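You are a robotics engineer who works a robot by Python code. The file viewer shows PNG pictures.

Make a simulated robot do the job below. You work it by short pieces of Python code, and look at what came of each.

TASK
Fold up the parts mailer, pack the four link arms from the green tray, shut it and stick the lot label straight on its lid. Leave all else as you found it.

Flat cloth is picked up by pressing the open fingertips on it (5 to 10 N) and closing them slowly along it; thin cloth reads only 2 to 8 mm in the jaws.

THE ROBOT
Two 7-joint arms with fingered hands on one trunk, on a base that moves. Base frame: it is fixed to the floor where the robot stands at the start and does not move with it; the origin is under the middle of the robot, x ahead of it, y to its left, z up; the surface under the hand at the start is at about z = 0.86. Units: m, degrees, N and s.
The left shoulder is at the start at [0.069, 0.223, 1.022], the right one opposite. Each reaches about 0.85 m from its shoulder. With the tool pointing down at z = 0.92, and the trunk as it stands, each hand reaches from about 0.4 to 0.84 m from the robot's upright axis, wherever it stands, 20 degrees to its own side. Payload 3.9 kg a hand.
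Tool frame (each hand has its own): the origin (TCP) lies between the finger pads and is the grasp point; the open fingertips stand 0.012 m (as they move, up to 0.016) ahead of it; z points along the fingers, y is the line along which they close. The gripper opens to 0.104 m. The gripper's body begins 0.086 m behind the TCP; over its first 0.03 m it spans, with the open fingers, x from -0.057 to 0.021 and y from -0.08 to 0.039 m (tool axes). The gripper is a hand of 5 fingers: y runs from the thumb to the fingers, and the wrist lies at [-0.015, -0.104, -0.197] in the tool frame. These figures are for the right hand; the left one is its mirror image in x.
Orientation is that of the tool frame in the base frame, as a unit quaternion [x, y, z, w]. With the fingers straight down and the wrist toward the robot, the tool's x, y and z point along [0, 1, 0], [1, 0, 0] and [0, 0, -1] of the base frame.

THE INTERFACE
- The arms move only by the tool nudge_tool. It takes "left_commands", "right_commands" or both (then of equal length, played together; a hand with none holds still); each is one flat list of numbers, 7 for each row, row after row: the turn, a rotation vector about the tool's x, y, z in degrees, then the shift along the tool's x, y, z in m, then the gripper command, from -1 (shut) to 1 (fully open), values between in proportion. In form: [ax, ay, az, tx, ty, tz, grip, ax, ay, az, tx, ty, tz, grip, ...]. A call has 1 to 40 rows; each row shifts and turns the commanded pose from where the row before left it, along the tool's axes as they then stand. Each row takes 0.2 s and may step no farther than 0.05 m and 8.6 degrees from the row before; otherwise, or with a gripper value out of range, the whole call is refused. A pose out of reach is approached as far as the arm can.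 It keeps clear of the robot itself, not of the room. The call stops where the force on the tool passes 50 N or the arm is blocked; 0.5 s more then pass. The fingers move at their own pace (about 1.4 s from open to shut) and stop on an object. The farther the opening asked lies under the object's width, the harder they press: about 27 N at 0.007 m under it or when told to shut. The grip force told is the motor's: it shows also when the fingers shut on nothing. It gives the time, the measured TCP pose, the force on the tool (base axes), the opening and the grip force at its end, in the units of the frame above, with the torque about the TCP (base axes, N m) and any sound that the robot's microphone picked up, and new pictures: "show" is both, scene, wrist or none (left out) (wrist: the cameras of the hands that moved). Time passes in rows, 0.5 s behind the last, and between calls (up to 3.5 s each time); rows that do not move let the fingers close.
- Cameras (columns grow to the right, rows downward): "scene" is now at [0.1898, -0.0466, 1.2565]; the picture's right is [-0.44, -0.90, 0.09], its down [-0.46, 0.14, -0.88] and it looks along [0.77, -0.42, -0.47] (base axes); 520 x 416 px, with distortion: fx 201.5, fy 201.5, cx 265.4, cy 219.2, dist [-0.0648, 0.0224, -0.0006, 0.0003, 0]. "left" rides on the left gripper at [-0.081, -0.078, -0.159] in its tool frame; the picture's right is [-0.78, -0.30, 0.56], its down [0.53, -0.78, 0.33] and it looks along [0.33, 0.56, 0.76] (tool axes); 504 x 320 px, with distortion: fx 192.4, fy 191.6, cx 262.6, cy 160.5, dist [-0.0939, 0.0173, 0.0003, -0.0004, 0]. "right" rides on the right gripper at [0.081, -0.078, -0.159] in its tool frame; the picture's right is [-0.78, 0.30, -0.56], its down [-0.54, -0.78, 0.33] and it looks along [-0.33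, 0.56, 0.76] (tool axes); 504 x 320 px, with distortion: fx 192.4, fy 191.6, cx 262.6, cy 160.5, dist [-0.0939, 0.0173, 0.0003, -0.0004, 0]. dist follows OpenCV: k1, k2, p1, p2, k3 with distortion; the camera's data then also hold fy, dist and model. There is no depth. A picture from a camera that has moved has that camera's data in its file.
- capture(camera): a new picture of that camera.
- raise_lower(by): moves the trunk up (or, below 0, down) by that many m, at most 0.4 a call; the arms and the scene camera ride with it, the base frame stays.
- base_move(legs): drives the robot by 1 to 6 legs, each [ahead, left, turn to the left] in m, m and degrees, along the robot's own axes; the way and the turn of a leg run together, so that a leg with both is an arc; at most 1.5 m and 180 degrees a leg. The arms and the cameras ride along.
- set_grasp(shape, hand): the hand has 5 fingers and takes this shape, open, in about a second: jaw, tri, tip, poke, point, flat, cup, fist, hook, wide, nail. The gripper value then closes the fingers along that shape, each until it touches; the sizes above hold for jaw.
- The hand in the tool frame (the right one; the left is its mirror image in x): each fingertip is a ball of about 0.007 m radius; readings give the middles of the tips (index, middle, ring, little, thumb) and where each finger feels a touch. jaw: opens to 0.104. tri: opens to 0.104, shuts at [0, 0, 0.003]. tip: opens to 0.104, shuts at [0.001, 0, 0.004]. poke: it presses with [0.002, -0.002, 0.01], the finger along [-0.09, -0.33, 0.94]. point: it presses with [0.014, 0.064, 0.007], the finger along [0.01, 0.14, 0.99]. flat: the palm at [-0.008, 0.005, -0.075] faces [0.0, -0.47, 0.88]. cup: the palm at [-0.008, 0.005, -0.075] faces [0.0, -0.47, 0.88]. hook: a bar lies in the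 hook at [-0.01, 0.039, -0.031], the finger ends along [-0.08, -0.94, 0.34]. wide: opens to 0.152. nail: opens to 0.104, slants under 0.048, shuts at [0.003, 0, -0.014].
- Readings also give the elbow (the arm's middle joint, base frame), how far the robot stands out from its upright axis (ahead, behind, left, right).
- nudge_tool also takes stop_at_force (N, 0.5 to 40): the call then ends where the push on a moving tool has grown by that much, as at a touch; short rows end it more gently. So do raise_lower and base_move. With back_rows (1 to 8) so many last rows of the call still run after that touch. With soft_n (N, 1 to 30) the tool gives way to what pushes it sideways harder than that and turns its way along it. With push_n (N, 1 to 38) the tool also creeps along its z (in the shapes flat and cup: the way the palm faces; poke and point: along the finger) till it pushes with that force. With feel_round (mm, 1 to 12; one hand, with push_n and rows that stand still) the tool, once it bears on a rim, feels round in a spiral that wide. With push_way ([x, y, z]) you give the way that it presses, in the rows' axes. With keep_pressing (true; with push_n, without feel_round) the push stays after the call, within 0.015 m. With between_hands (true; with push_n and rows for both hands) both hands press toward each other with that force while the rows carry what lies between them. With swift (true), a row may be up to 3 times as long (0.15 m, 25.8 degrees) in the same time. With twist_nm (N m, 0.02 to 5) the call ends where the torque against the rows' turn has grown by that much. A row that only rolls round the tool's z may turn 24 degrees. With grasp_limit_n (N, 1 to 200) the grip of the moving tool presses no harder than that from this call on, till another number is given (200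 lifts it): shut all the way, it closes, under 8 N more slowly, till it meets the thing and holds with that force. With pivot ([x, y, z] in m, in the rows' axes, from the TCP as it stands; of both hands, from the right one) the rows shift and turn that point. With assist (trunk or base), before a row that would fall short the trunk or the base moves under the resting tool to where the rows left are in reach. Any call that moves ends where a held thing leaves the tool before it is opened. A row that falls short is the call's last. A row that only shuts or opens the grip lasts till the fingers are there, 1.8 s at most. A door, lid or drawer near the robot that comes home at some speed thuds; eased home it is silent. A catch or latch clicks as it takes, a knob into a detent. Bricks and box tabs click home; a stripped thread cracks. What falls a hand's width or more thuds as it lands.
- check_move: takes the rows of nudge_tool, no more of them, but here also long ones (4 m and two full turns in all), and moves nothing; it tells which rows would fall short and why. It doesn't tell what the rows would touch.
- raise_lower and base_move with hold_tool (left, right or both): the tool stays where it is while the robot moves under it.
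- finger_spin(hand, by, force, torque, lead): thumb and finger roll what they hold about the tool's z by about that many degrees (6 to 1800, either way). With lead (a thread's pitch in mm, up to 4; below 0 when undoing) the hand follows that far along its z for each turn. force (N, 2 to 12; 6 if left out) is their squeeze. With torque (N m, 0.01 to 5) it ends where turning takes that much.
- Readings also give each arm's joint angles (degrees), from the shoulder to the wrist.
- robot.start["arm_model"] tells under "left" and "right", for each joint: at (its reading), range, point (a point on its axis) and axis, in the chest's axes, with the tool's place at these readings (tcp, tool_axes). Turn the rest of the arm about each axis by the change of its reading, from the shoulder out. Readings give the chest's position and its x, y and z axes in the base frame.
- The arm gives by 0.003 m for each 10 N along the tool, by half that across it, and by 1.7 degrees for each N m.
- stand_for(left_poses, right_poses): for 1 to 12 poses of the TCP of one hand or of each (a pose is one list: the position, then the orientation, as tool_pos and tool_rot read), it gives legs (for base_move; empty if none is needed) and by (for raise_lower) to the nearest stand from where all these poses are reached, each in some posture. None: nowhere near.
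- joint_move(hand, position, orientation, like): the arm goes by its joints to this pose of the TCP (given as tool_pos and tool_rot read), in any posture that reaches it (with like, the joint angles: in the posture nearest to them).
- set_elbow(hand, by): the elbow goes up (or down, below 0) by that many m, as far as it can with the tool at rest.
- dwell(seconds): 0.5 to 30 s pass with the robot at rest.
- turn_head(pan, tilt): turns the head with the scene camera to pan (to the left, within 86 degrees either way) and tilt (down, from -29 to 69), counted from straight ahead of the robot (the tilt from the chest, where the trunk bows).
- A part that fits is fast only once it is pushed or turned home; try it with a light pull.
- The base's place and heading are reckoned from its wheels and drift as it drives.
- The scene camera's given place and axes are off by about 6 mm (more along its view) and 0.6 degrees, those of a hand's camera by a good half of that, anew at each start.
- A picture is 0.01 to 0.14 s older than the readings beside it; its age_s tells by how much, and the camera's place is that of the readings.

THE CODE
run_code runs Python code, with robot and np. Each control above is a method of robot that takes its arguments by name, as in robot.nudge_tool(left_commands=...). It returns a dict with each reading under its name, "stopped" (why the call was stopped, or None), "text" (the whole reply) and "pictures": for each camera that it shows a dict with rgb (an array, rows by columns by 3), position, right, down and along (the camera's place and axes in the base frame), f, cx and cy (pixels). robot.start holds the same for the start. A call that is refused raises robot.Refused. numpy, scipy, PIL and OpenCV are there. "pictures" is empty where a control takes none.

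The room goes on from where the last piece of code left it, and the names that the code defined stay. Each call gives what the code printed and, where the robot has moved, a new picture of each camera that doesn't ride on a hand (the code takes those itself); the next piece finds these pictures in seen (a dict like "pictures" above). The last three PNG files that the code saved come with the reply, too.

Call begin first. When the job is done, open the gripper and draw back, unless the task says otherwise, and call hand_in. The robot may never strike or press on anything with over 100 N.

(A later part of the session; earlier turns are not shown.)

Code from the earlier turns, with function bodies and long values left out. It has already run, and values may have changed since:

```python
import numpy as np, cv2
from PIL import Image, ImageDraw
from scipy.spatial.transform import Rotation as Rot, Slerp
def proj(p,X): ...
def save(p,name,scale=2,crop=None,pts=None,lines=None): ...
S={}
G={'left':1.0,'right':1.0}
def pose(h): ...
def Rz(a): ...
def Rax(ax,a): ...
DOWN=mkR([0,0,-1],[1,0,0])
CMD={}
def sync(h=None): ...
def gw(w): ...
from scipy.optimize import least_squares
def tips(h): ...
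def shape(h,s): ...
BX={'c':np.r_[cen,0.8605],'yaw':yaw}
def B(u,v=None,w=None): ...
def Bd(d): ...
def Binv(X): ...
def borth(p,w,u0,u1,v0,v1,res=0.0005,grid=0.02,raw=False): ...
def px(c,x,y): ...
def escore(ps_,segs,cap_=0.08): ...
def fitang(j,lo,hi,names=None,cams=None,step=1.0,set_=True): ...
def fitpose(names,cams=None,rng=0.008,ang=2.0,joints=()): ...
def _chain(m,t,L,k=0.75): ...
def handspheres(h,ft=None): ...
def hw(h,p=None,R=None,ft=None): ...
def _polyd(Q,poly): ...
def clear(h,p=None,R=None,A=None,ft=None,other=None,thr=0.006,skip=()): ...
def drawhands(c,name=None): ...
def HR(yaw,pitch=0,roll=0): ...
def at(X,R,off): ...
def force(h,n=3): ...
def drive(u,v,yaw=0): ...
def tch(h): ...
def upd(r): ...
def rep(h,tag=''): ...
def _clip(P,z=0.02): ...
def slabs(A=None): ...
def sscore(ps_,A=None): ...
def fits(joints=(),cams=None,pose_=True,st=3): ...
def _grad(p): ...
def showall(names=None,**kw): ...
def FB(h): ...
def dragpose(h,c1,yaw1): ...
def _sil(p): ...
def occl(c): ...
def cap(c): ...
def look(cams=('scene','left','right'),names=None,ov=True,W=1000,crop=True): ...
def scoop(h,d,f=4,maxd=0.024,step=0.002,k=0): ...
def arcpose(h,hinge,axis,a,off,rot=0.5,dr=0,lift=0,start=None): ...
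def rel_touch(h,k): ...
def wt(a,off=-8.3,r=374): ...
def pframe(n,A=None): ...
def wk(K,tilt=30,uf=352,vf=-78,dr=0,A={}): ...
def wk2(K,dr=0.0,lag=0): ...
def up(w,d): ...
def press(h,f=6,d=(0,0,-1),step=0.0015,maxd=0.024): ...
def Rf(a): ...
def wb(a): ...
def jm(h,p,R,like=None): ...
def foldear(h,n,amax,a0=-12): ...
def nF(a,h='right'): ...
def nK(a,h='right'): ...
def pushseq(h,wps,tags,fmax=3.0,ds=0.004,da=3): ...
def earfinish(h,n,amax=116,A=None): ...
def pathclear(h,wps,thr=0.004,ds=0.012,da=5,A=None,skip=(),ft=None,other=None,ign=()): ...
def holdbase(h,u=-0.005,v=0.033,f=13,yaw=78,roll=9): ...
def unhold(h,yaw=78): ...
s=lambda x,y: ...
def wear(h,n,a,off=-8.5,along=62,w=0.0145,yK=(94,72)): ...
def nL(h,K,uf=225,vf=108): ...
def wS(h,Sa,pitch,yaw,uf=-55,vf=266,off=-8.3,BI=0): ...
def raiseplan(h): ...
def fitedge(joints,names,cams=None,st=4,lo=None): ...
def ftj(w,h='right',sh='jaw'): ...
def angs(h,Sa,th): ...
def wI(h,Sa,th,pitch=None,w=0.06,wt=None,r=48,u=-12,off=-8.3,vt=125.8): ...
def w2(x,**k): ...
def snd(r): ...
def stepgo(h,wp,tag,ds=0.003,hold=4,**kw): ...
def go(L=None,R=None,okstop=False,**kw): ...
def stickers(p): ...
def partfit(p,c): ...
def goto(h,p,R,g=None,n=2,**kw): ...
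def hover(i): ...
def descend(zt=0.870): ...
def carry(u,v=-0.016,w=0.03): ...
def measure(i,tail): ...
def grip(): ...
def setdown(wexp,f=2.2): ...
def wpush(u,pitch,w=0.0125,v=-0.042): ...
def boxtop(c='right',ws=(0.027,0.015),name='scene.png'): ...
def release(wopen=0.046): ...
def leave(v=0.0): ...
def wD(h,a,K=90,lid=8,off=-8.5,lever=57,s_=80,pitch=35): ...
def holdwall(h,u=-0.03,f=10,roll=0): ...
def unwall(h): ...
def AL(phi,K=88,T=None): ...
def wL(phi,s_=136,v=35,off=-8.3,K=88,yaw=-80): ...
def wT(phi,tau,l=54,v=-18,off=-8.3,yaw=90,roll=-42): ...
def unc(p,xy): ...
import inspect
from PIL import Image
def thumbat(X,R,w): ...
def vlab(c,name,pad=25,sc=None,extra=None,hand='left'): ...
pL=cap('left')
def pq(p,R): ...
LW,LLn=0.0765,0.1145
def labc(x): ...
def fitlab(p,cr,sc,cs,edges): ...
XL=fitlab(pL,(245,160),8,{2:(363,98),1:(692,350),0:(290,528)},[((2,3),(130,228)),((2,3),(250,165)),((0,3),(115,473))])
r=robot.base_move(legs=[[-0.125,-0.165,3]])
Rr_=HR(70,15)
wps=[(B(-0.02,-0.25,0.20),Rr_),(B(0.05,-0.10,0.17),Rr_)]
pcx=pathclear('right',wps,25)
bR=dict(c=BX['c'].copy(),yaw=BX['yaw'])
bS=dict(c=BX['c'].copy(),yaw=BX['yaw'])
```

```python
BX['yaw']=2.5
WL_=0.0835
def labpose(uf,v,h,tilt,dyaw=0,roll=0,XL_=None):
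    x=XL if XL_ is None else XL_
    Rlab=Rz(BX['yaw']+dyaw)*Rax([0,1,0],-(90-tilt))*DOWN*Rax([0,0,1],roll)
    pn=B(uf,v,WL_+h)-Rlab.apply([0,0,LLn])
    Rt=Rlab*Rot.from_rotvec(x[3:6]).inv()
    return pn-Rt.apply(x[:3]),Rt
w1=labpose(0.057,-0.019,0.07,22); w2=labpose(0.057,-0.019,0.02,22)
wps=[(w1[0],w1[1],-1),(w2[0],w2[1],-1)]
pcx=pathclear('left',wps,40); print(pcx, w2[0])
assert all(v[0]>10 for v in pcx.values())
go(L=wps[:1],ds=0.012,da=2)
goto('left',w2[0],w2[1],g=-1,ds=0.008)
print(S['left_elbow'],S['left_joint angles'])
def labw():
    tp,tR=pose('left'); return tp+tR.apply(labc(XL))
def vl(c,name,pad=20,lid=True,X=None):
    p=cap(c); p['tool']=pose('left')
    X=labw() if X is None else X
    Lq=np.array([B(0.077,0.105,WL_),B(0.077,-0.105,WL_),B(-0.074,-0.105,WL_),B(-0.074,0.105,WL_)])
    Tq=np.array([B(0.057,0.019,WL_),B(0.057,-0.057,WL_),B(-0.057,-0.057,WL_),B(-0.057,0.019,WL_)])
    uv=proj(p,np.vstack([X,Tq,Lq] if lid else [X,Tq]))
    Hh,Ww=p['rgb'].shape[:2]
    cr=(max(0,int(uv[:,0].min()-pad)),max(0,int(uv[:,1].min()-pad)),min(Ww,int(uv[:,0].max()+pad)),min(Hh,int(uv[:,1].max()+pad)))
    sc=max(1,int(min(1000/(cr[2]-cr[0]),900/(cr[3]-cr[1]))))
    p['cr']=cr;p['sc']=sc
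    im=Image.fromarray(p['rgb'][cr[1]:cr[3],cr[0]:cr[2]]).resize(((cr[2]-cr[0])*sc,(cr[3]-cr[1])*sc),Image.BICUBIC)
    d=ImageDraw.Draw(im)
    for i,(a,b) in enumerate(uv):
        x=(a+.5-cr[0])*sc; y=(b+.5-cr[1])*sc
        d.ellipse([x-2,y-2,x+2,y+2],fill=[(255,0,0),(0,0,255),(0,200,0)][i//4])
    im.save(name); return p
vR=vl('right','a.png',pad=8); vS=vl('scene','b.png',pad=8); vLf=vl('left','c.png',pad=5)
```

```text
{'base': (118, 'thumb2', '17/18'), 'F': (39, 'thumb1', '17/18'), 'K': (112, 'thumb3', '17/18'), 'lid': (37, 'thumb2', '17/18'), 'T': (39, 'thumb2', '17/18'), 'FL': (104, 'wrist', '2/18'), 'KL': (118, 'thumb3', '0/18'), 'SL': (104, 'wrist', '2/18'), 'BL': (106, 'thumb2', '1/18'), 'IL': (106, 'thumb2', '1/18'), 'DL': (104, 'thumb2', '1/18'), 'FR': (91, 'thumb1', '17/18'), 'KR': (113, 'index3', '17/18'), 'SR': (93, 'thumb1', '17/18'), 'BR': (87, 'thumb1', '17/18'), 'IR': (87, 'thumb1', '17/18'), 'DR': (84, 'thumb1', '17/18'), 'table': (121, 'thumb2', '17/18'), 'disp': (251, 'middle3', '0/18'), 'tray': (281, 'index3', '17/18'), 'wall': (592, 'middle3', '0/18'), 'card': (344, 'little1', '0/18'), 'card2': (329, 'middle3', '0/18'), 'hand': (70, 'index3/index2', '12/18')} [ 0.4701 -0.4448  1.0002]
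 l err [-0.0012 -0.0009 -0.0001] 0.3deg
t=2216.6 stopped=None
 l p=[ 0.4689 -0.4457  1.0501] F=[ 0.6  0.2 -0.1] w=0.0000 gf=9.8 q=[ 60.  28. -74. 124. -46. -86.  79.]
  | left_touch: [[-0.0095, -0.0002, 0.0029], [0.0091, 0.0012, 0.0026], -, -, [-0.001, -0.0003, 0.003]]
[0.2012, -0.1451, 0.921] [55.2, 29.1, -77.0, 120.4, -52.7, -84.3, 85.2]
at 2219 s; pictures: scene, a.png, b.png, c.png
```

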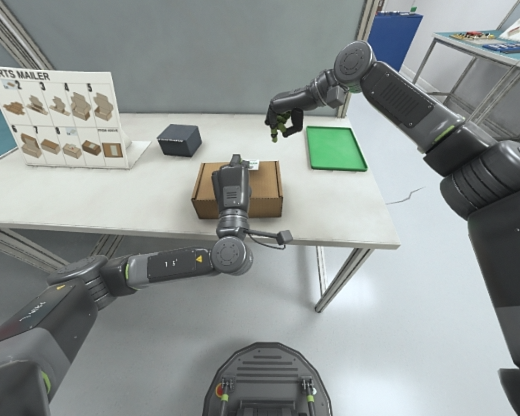

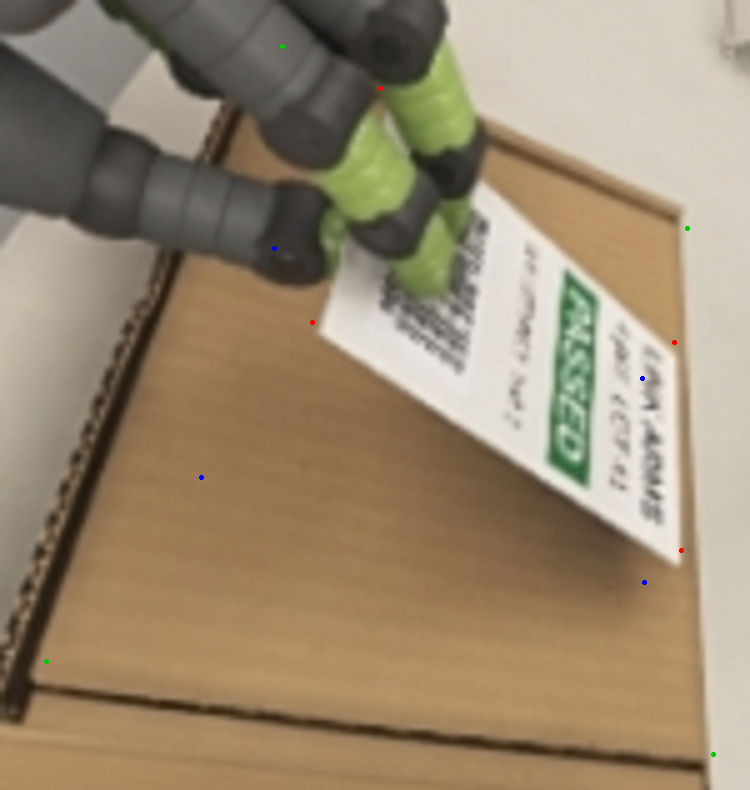

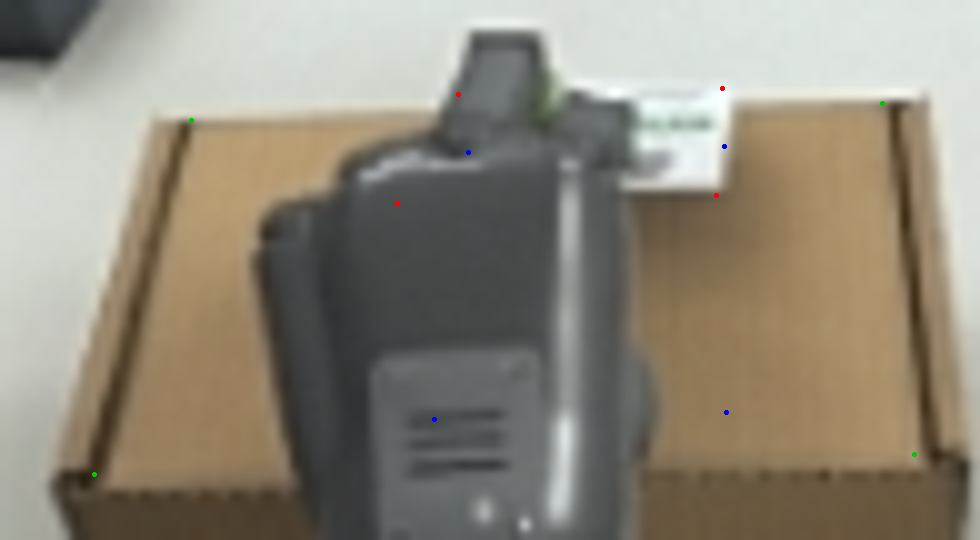

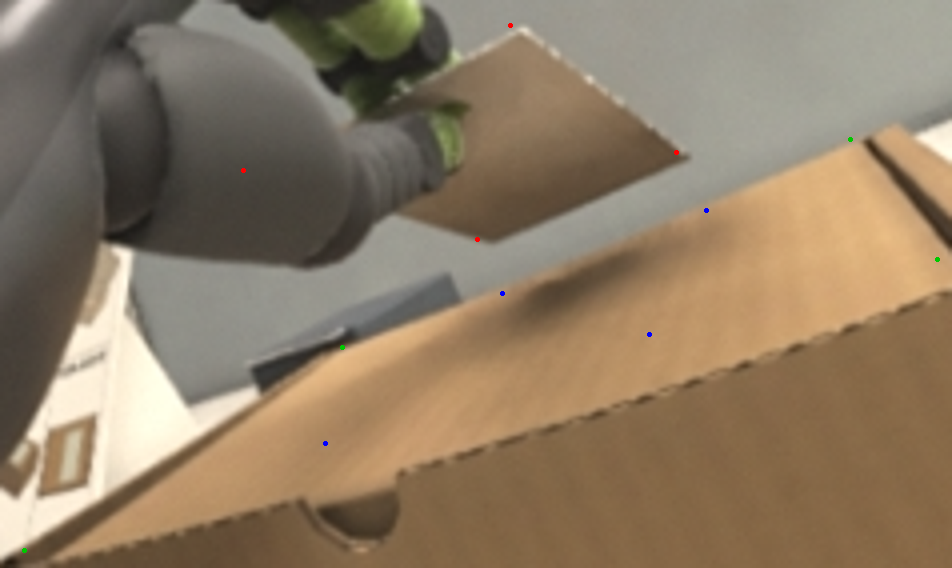

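```python
Rv=HR(15,5); Pv=B(0.01,-0.019,0.30)-Rv.apply([0.081,-0.078,-0.159])
print(Binv(Pv))
wps=[(Pv+[0,0,0.02],Rv),(Pv,Rv)]
pcx=pathclear('right',wps,60); print(pcx)
assert all(v[0]>20 for v in pcx.values())
go(R=wps,hold=3)
vR2=vl('right','a.png',pad=12)
vL2=vl('left','c.png',pad=5)
im=borth(vR2,WL_,-0.1,0.1,-0.135,0.135,res=0.0003)
print(type(im))
(im if isinstance(im,Image.Image) else Image.fromarray(im)).save('b.png')
```

```text
[ 0.1194 -0.0735  0.1484]
{'base': (143, 'index3', '13/14'), 'F': (145, 'thumb2', '0/14'), 'K': (69, 'index3', '13/14'), 'lid': (69, 'index3', '13/14'), 'T': (142, 'thumb2', '0/14'), 'FL': (228, 'thumb2', '13/14'), 'KL': (191, 'index3', '13/14'), 'SL': (193, 'index3', '13/14'), 'BL': (187, 'index3', '13/14'), 'IL': (187, 'index3', '13/14'), 'DL': (183, 'index3', '13/14'), 'FR': (110, 'index3', '0/14'), 'KR': (82, 'index3', '0/14'), 'SR': (80, 'index3', '0/14'), 'BR': (79, 'index3', '0/14'), 'IR': (79, 'index3', '0/14'), 'DR': (77, 'index3', '0/14'), 'table': (139, 'index3', '13/14'), 'disp': (280, 'index2', '13/14'), 'tray': (198, 'index3', '13/14'), 'wall': (435, 'middle1', '11/14'), 'card': (452, 'cam', '13/14'), 'card2': (466, 'index1', '13/14'), 'hand': (79, 'index3/index3', '0/14')}
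 r err [ 0.0019  0.0007 -0.0005] 0.0deg
t=2222.0 stopped=None
 r p=[ 0.6277 -0.4907  1.0084] F=[-0.34  0.28 -0.12] w=0.0003 gf=0.1 q=[106.   7. -95.  54.  77. -58.  36.]
  | left_touch: [[-0.0078, -0.0006, 0.0027], [0.0095, 0.0014, 0.0027], -, -, [-0.0001, 0.0004, 0.0022]]
<class 'PIL.Image.Image'>
at 2222 s; pictures: scene, a.png, c.png, b.png
```

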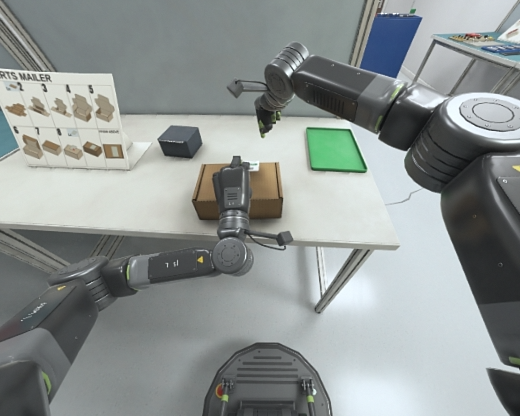

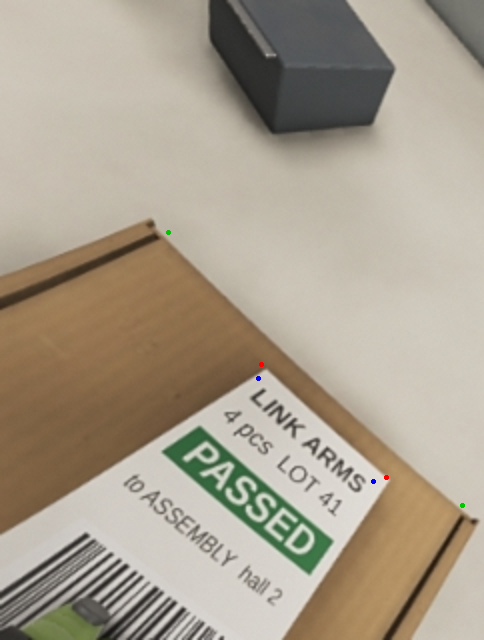

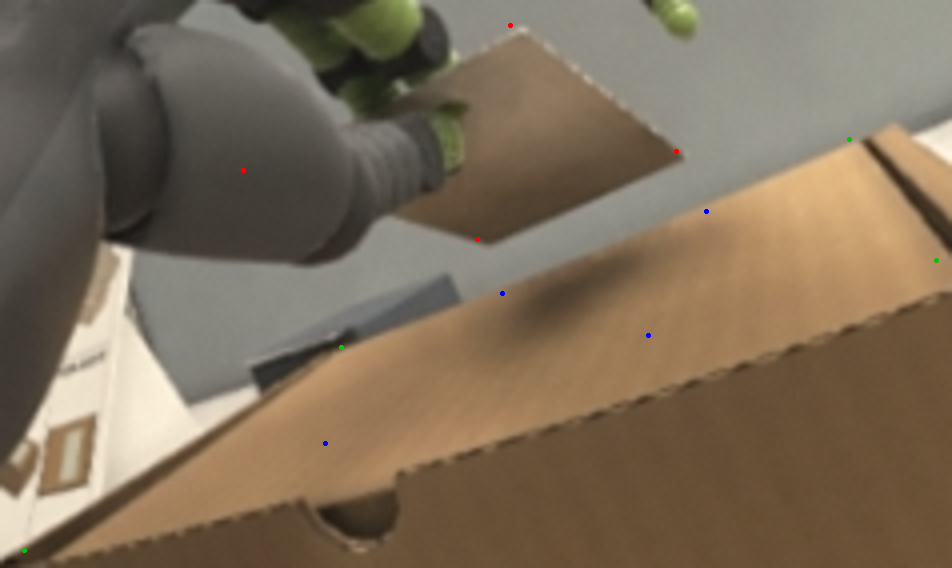

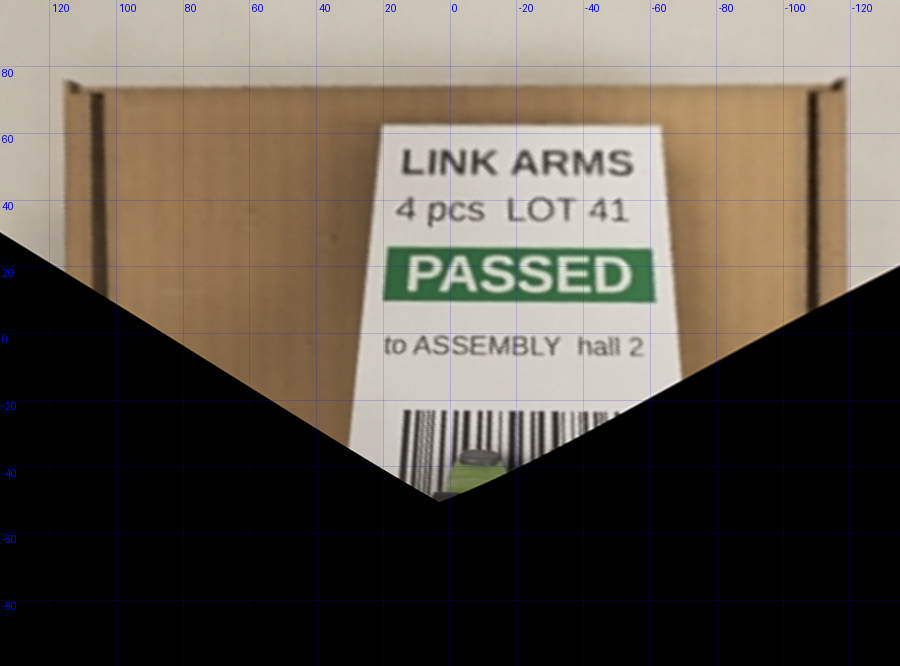

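```python
Rv2=HR(15,5); Pv2=Pv+Bd(-0.035,0.0,0.02) if False else B(-0.03,-0.019,0.32)-Rv2.apply([0.081,-0.078,-0.159])
pcx=pathclear('right',[(Pv2,Rv2)],60); print({k:v for k,v in pcx.items() if v[0]<70})
assert all(v[0]>30 for v in pcx.values())
go(R=[(Pv2,Rv2)],quiet=True)
w3=labpose(0.0555,-0.0185,0.007,17,dyaw=0.5)
pcx=pathclear('left',[(w3[0],w3[1],-1)],40); print({k:v for k,v in pcx.items() if v[0]<40}, Binv(w3[0]))
assert all(v[0]>5 for v in pcx.values())
goto('left',w3[0],w3[1],g=-1,ds=0.004,da=1)
print(S['left_joint angles'],S.get('left_touch'))
vR2=cap('right'); vL2=vl('left','c.png',pad=5)
borth(vR2,WL_,-0.1,0.1,-0.135,0.135,res=0.0003).save('b.png')
print(np.round([Binv(x) for x in labw()],4))
```

```text
{'K': (68, 'index3', '0/4'), 'lid': (68, 'index3', '0/4')}
{'F': (15, 'thumb2', '1/2'), 'lid': (14, 'thumb2', '1/2'), 'T': (14, 'thumb2', '1/2')} [-0.0384 -0.0205  0.1186]
[51.8, 28.3, -80.1, 115.5, -63.1, -84.5, 90.8] [[-0.0078, 0.0002, 0.0022], [0.0095, 0.0006, 0.003], None, None, [-0.0004, 0.0001, 0.0033]]
[[ 0.0547  0.0201  0.0911]
 [ 0.0555 -0.0564  0.0911]
 [-0.054  -0.0575  0.1246]
 [-0.0548  0.019   0.1245]]
at 2225 s; pictures: scene, c.png, b.png
```

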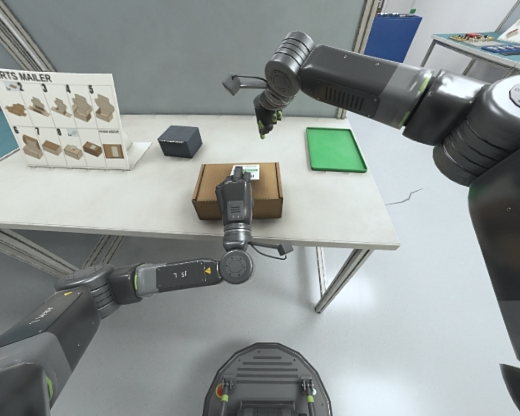

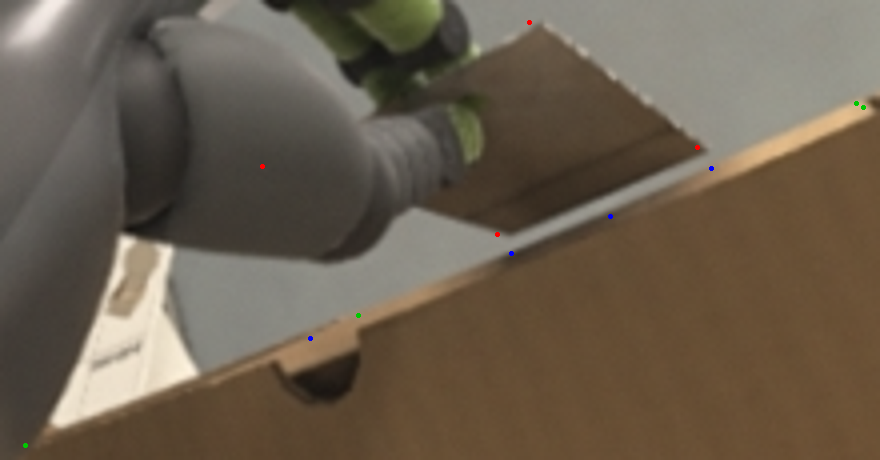

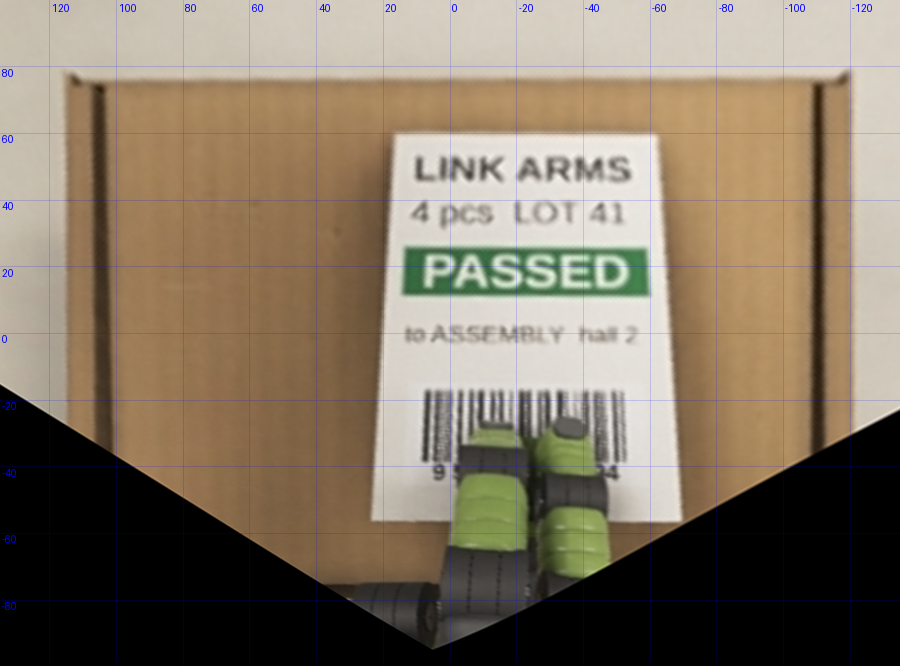

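```python
w4=labpose(0.0555,-0.018,-0.0005,17,dyaw=0.8)
off=CMD['left'][0]-pose('left')[0]; print(off)
go(L=[(w4[0]+off,w4[1],-1)],ds=0.0015,da=1,hold=3,stop_at_force=3)
print(np.round([Binv(x) for x in labw()],4))
vR2=cap('right'); vL2=vl('left','c.png',pad=5)
borth(vR2,WL_,-0.1,0.1,-0.135,0.135,res=0.0003).save('b.png')
```

```text
[ 0.0002 -0.0001 -0.0002]
 l err [ 0.0001 -0.0011 -0.0001] 0.2deg
t=2227.0 stopped=None
 l p=[ 0.4661 -0.4464  0.9713] F=[-0.09 -0.26  0.03] w=0.0000 gf=10.3 q=[ 52.  28. -81. 115. -63. -85.  92.]
  | left_touch: [[-0.008, -0.0002, 0.0031], [0.0091, 0.0011, 0.0033], -, -, [-0.0001, 0.0003, 0.0032]]
[[ 0.0553  0.0187  0.0827]
 [ 0.0561 -0.0578  0.0827]
 [-0.0534 -0.0589  0.1162]
 [-0.0542  0.0176  0.1161]]
at 2227 s; pictures: scene, c.png, b.png
```

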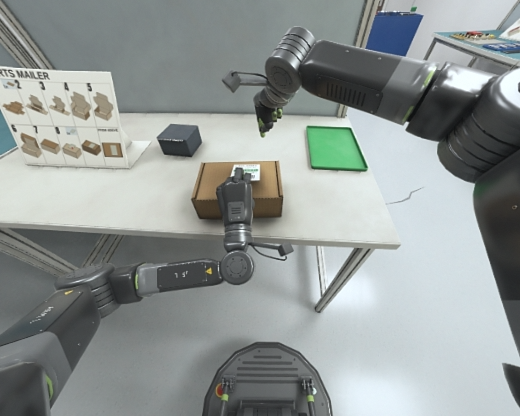

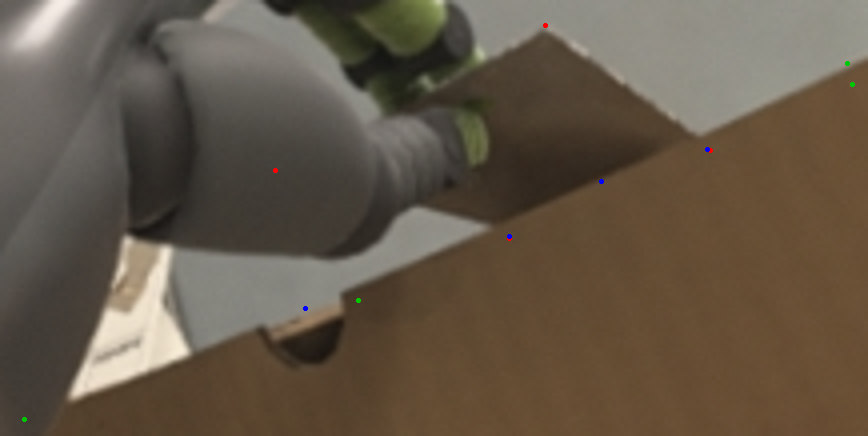

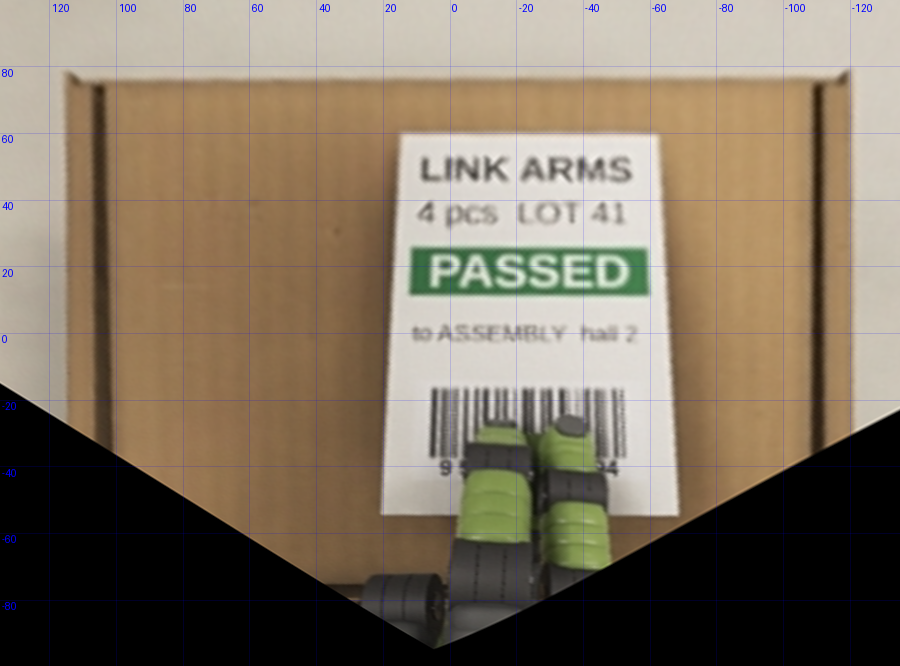

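```python
pc0,Rc0=CMD['left'][0].copy(),CMD['left'][1]
ub=Rz(BX['yaw']).apply([1,0,0]); vb=Rz(BX['yaw']).apply([0,1,0])
pn_=pc0-ub*0.0018+np.array([0,0,-0.007]); Rn_=Rot.from_rotvec(vb*np.radians(3))*Rc0
print(Rn_.apply([0,0,1]), Rc0.apply([0,0,1]))
print({k:v for k,v in pathclear('left',[(pn_,Rn_,-1)],20).items() if v[0]<20})
go(L=[(pn_,Rn_,-1)],ds=0.0015,da=0.7,hold=3,stop_at_force=2.5)
vR2=cap('right'); vL2=vl('left','c.png',pad=5)
borth(vR2,WL_,-0.1,0.1,-0.135,0.135,res=0.0003).save('b.png')
Rp_=HR(60,10)
wps=[(B(0.075,-0.06,0.16),Rp_),(B(0.047,-0.021,0.115),Rp_)]
print({k:v for k,v in pathclear('right',wps,60).items() if v[0]<60})
```

```text
[ 0.9608  0.0399 -0.2745] [ 0.9738  0.0405 -0.2238]
{'F': (2, 'thumb2', '0/1'), 'lid': (0, 'thumb2', '0/1'), 'T': (1, 'thumb2', '0/1')}
 l err [ 0.0005 -0.0018  0.0002] 0.1deg
t=2228.8 stopped=None
 l p=[ 0.4647 -0.4472  0.9646] F=[-0.27 -0.01  0.42] w=0.0000 gf=10.2 q=[ 52.  28. -80. 116. -60. -85.  90.]
  | left_touch: [[-0.0078, -0.0005, 0.0042], [0.009, 0.0016, 0.004], -, -, [0.0005, 0.0007, 0.0032]]
{'K': (35, 'index3', '15/16'), 'lid': (22, 'index3', '15/16'), 'hand': (39, 'thumb2/index3', '15/16')}
at 2229 s; pictures: scene, c.png, b.png
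```

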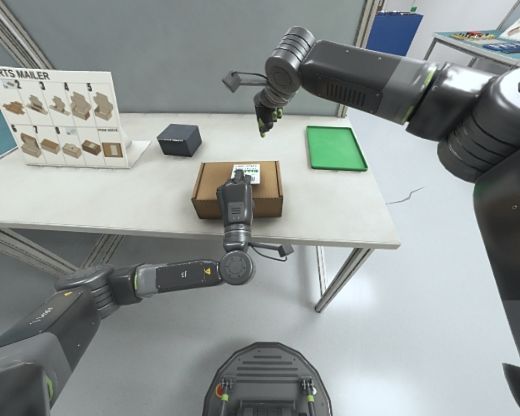

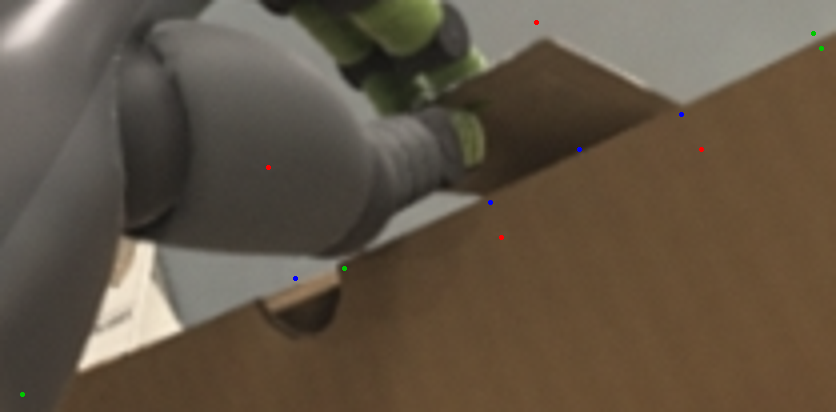

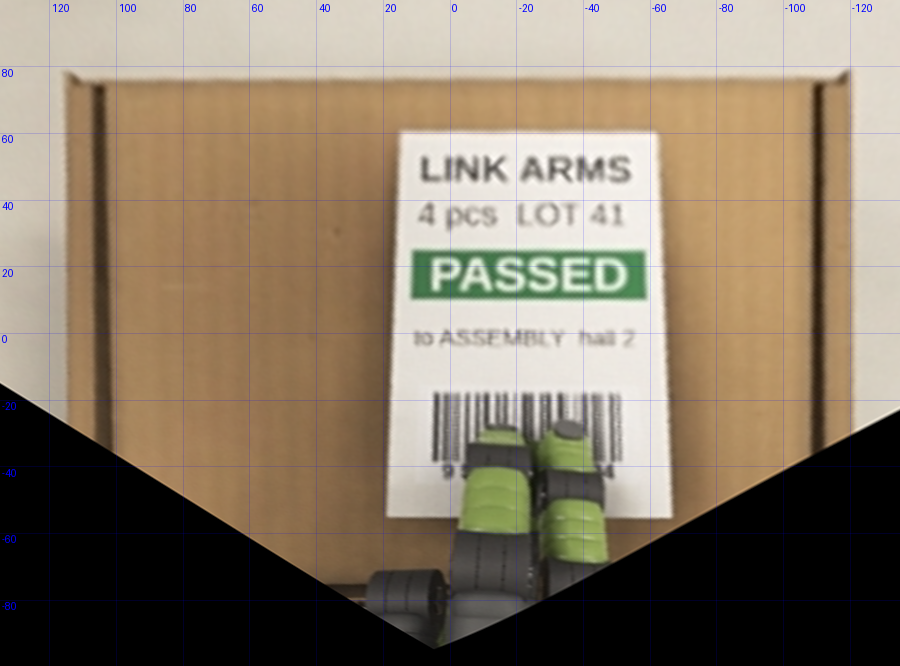

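```python
wps=[(B(0.075,-0.06,0.16),Rp_),(B(0.048,-0.022,0.115),Rp_)]
go(R=wps,quiet=True)
goto('right',B(0.048,-0.022,0.103),Rp_,ds=0.004)
print(np.round(Binv(np.array(tips('right'))[0]),4), S.get('right_touch'))
go(R=[(CMD['right'][0]+[0,0,-0.012],Rp_)],ds=0.001,hold=3,stop_at_force=1.5)
print(np.round(Binv(np.array(tips('right'))[0]),4), S.get('right_touch'))
vR3=vl('right','a.png',pad=8)
```

```text
[ 0.0474 -0.0184  0.1002] None
 r err [ 0.0009 -0.0004  0.0055] 0.1deg
t=2235.9 stopped=stopped in row 9 (right hand): the force on the tool changed by as much as was asked; the commanded pose now lies on the row's line, as far along as the tool got
 r p=[ 0.5539 -0.4433  0.9568] F=[0.7 0.2 0.4] w=0.0003 gf=0.1 q=[ 94.  14. -84.  66.  97. -49. -15.]
  | left_touch: [[-0.0076, 0.0005, 0.0036], [0.0089, 0.0011, 0.0039], -, -, [-0.0005, 0.0008, 0.0027]]
  | right_touch: [[0.005, 0.0036, 0.0104], -, -, -, -]
[ 0.0485 -0.0207  0.0939] [[0.005, 0.0036, 0.0104], None, None, None, None]
at 2236 s; pictures: scene, a.png
```

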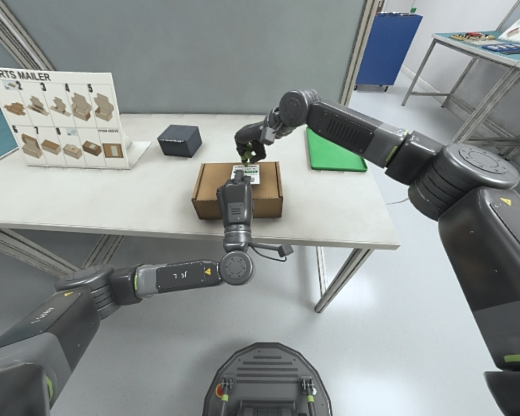

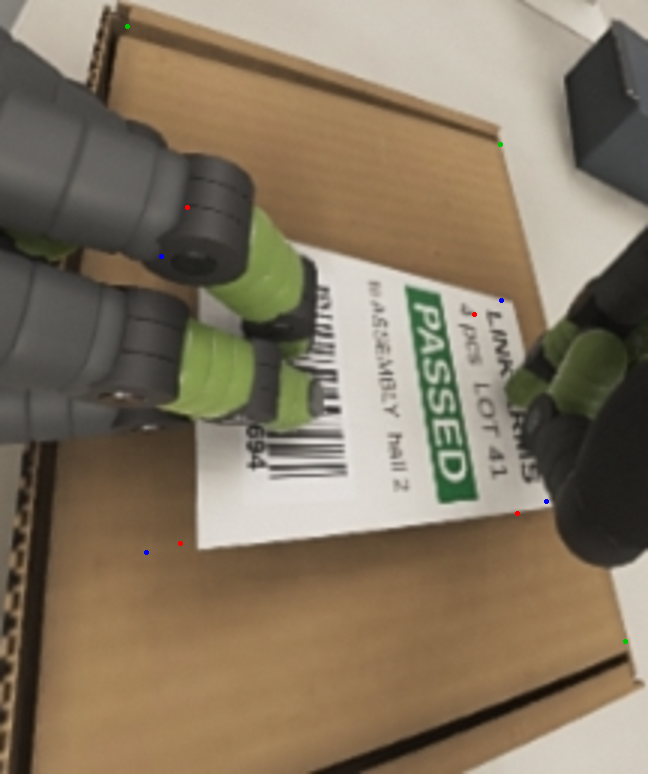

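```python
pw=[float(x) for x in pose('right')[1].inv().apply([0,0,-1])]
g=G['right'] if isinstance(G,dict) else -1
print(G)
r=robot.nudge_tool(right_commands=[0,0,0,0,0,0,float(g)]*8,push_n=3,push_way=pw,keep_pressing=True); upd(r)
CMD['right']=pose('right') if not isinstance(CMD['right'],list) else list(pose('right'))
print(r['stopped'],S['right_contact_force'],S.get('right_mean force'),S.get('left_mean force'),np.round(Binv(np.array(tips('right'))[0]),4),snd(r))
print([l for l in r['text'].split('\n') if 'push' in l or 'press' in l or 'sound' in l])
vR3=vl('right','a.png',pad=8); vL2=vl('left','c.png',pad=5)
```

```text
{'left': -1, 'right': 1.0}
None [0.0, 0.6, 3.8] [-0.03, -0.06, 2.75] [0.04, -0.19, -0.24] [ 0.048  -0.0203  0.0929] []
['right_still pressing with: 3']
at 2238 s; pictures: scene, a.png, c.png
```

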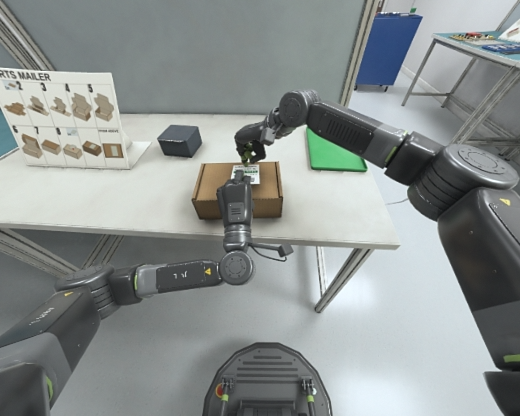

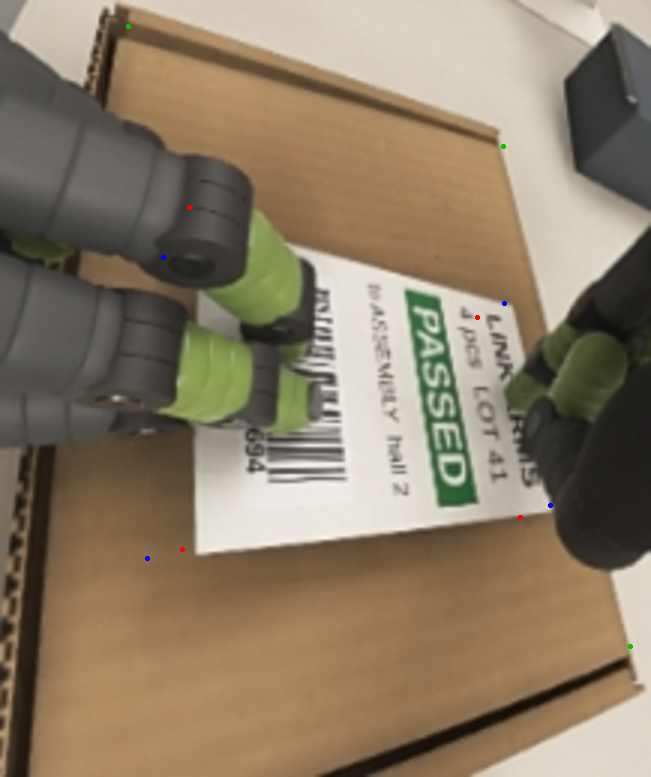

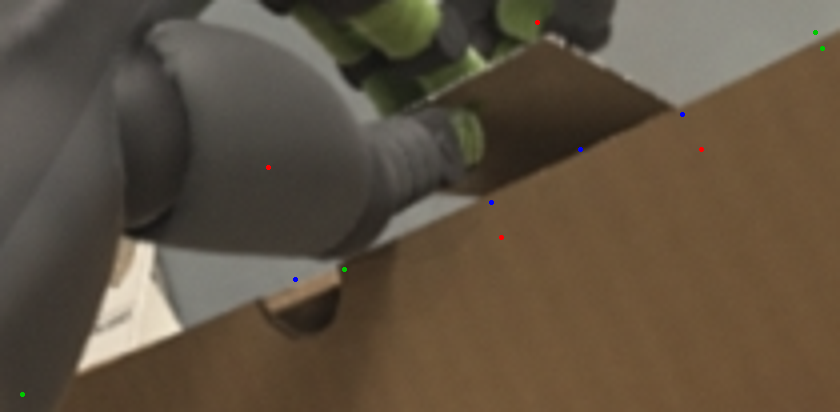

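```python
pc0,Rc0=CMD['left'][0].copy(),CMD['left'][1]
ty=Rc0.apply([0,1,0])
wps=[(pc0+ty*0.002,Rc0,-1,1),(pc0+ty*0.005,Rc0,gw(0.004),3),(pc0+ty*0.007,Rc0,gw(0.009),2),(pc0+ty*0.0095,Rc0,gw(0.014),2)]
go(L=wps,ds=0.004,hold=3,okstop=True)
print(np.round([Binv(x) for x in np.array(tips('left'))[[0,1,4]]],4),S.get('right_mean force'),S.get('right_still pressing with'))
vR3=vl('right','a.png',pad=8); vL2=vl('left','c.png',pad=5)
```

```text
l err [ 0.0024 -0.0002  0.0006] 0.1deg
t=2240.0 stopped=None
 l p=[ 0.4692 -0.445   0.9741] F=[ 0.09 -0.34 -0.34] w=0.0150 gf=0.0 q=[ 52.  28. -80. 116. -59. -85.  89.]
  | right_still pressing with: 3
  | right_touch: [[0.0045, 0.0048, 0.0105], -, -, -, -]
[[-0.0273 -0.0282  0.1263]
 [-0.0282 -0.0113  0.1261]
 [-0.0363 -0.0221  0.0992]] [0.97, 0.55, 2.66] 3
at 2240 s; pictures: scene, a.png, c.png
```

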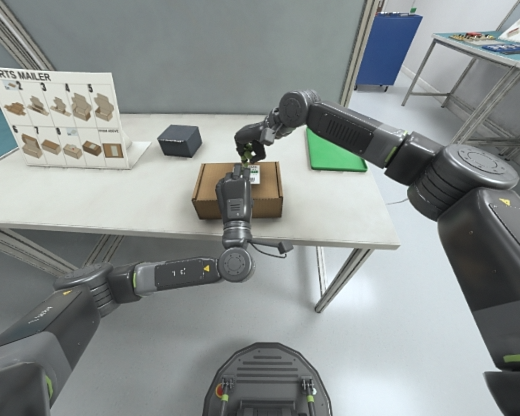

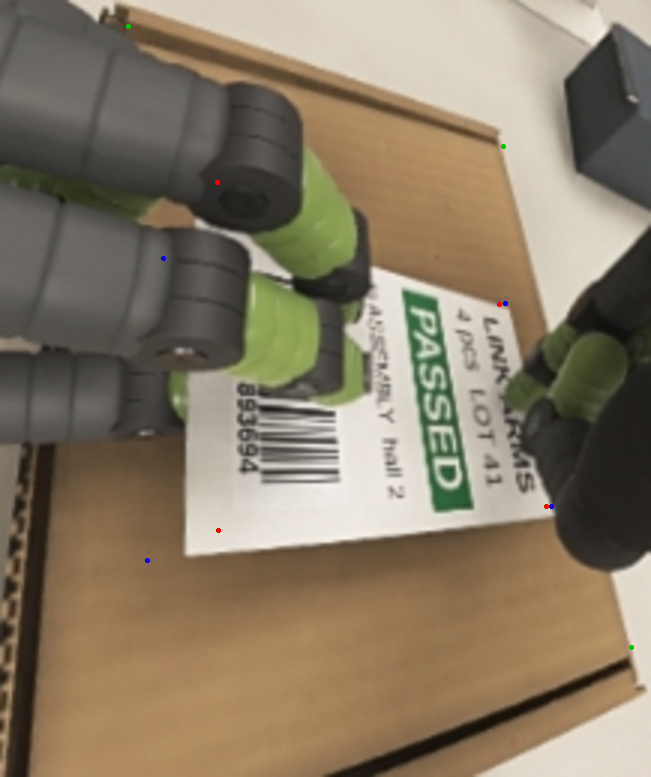

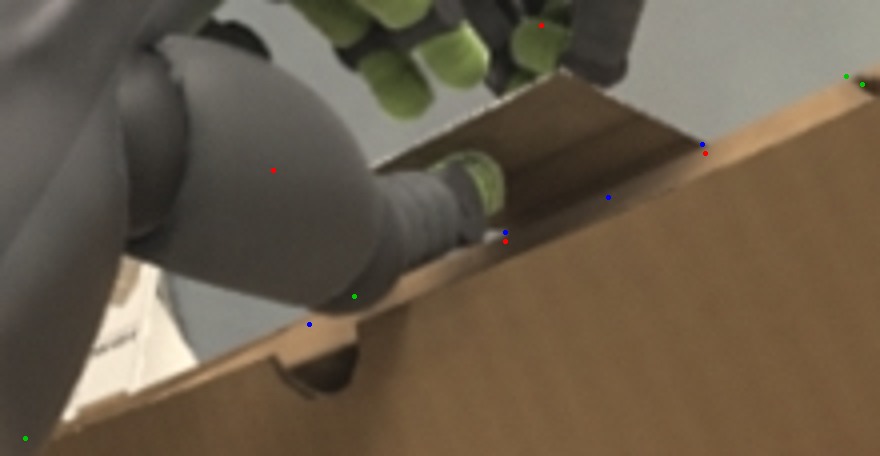

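```python
pc0,Rc0=CMD['left'][0].copy(),CMD['left'][1]
go(L=[(pc0-ub*0.018,Rc0,gw(0.014))],ds=0.002,hold=2,okstop=True)
print(np.round(Binv(np.array(tips('left'))[4]),4),S.get('right_mean force'),S.get('right_still pressing with'))
vR3=vl('right','a.png',pad=8)
go(L=[(pc0-ub*0.04,Rc0,gw(0.014))],ds=0.0015,hold=4,okstop=True)
print(np.round(Binv(np.array(tips('left'))[4]),4),S.get('right_mean force'),S.get('right_still pressing with'),np.round(Binv(np.array(tips('right'))[0]),4))
vR4=vl('right','b.png',pad=8); vL2=vl('left','c.png',pad=5)
```

```text
l err [0.0016 0.0008 0.0006] 0.1deg
t=2242.3 stopped=None
 l p=[ 0.4504 -0.4447  0.9741] F=[ 0.16 -0.14 -0.05] w=0.0149 gf=0.0 q=[ 51.  29. -80. 119. -61. -86.  87.]
  | right_still pressing with: 3
  | right_touch: [[0.0045, 0.0038, 0.0111], -, -, -, -]
[-0.0551 -0.021   0.0992] [0.89, 1.08, 2.27] 3
 l err [ 0.001  -0.001   0.0016] 0.1deg
t=2246.6 stopped=None
 l p=[ 0.4278 -0.4475  0.9751] F=[-0.16  0.01  0.26] w=0.0150 gf=0.1 q=[ 50.  29. -82. 123. -63. -89.  86.]
  | right_still pressing with: 3
  | right_touch: [[0.0048, 0.0051, 0.0104], -, -, -, -]
[-0.0778 -0.0228  0.1002] [-0.56, -0.7, 3.49] 3 [ 0.0515 -0.0185  0.0912]
at 2247 s; pictures: scene, a.png, b.png, c.png
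```

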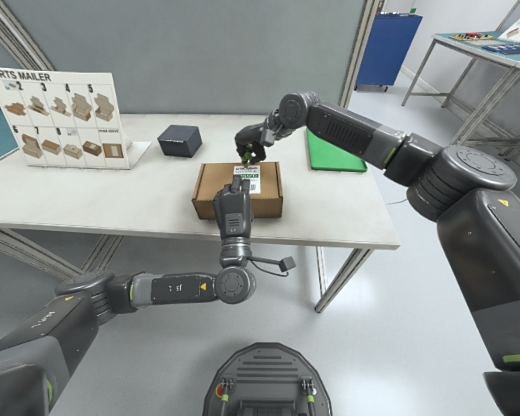

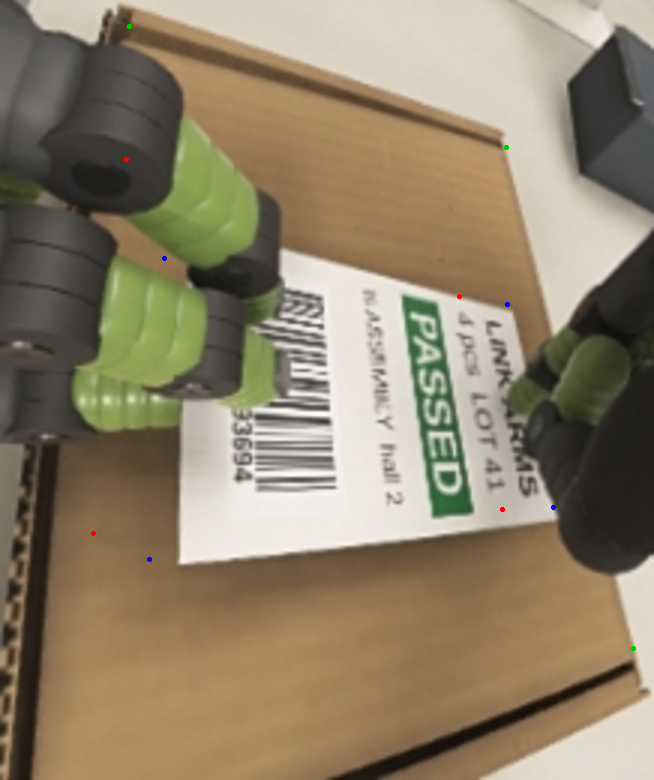

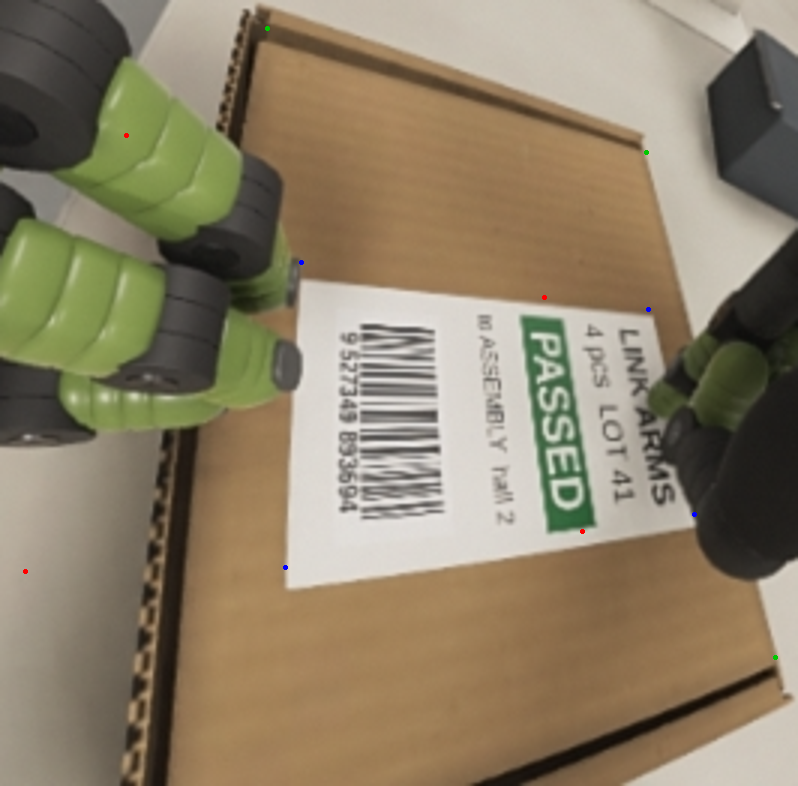

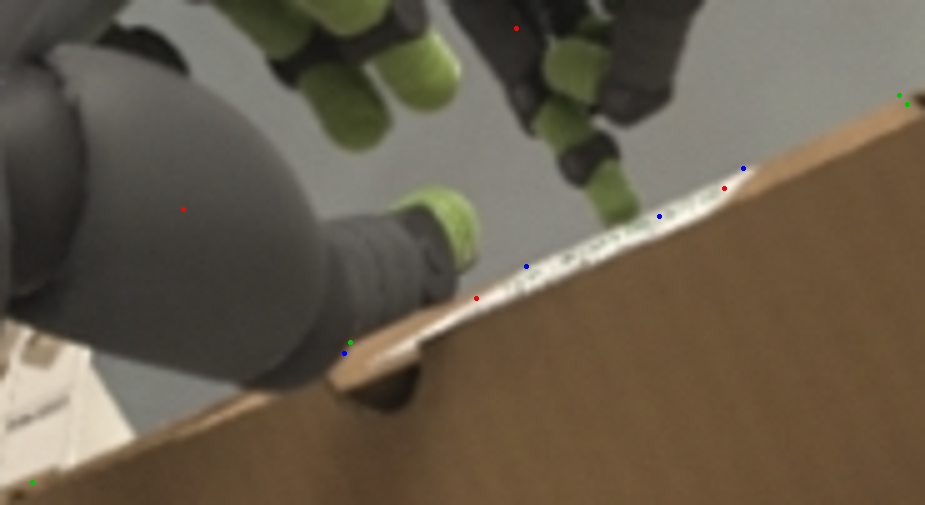

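```python
pc0,Rc0=CMD['left'][0].copy(),CMD['left'][1]
wps=[(pc0+[0,0.01,0.04],Rc0,gw(0.014)),(np.array([0.45,-0.30,1.07]),Rz(-5)*Rax([0,1,0],-60)*DOWN,gw(0.014))]
pcx=pathclear('left',wps,30); print({k:v for k,v in pcx.items() if v[0]<30})
assert all(v[0]>1 for v in pcx.values())
go(L=wps,ds=0.012,da=3)
pr5=cap('right')
borth(pr5,WL_,-0.1,0.1,-0.135,0.135,res=0.0003).save('b.png')
```

```text
{'F': (16, 'thumb3', '0/17'), 'lid': (17, 'thumb3', '0/17'), 'T': (17, 'thumb3', '0/17')}
 l err [ 0.0009 -0.0017 -0.0001] 0.3deg
t=2250.6 stopped=None
 l p=[ 0.4509 -0.3017  1.0699] F=[-0.3  1.   0.5] w=0.0150 gf=0.1 q=[ 63.  66. -62. 139. -14. -62.  85.]
  | right_still pressing with: 3
  | right_touch: [[0.0049, 0.0036, 0.0103], -, -, -, -]
at 2251 s; pictures: scene, b.png
```

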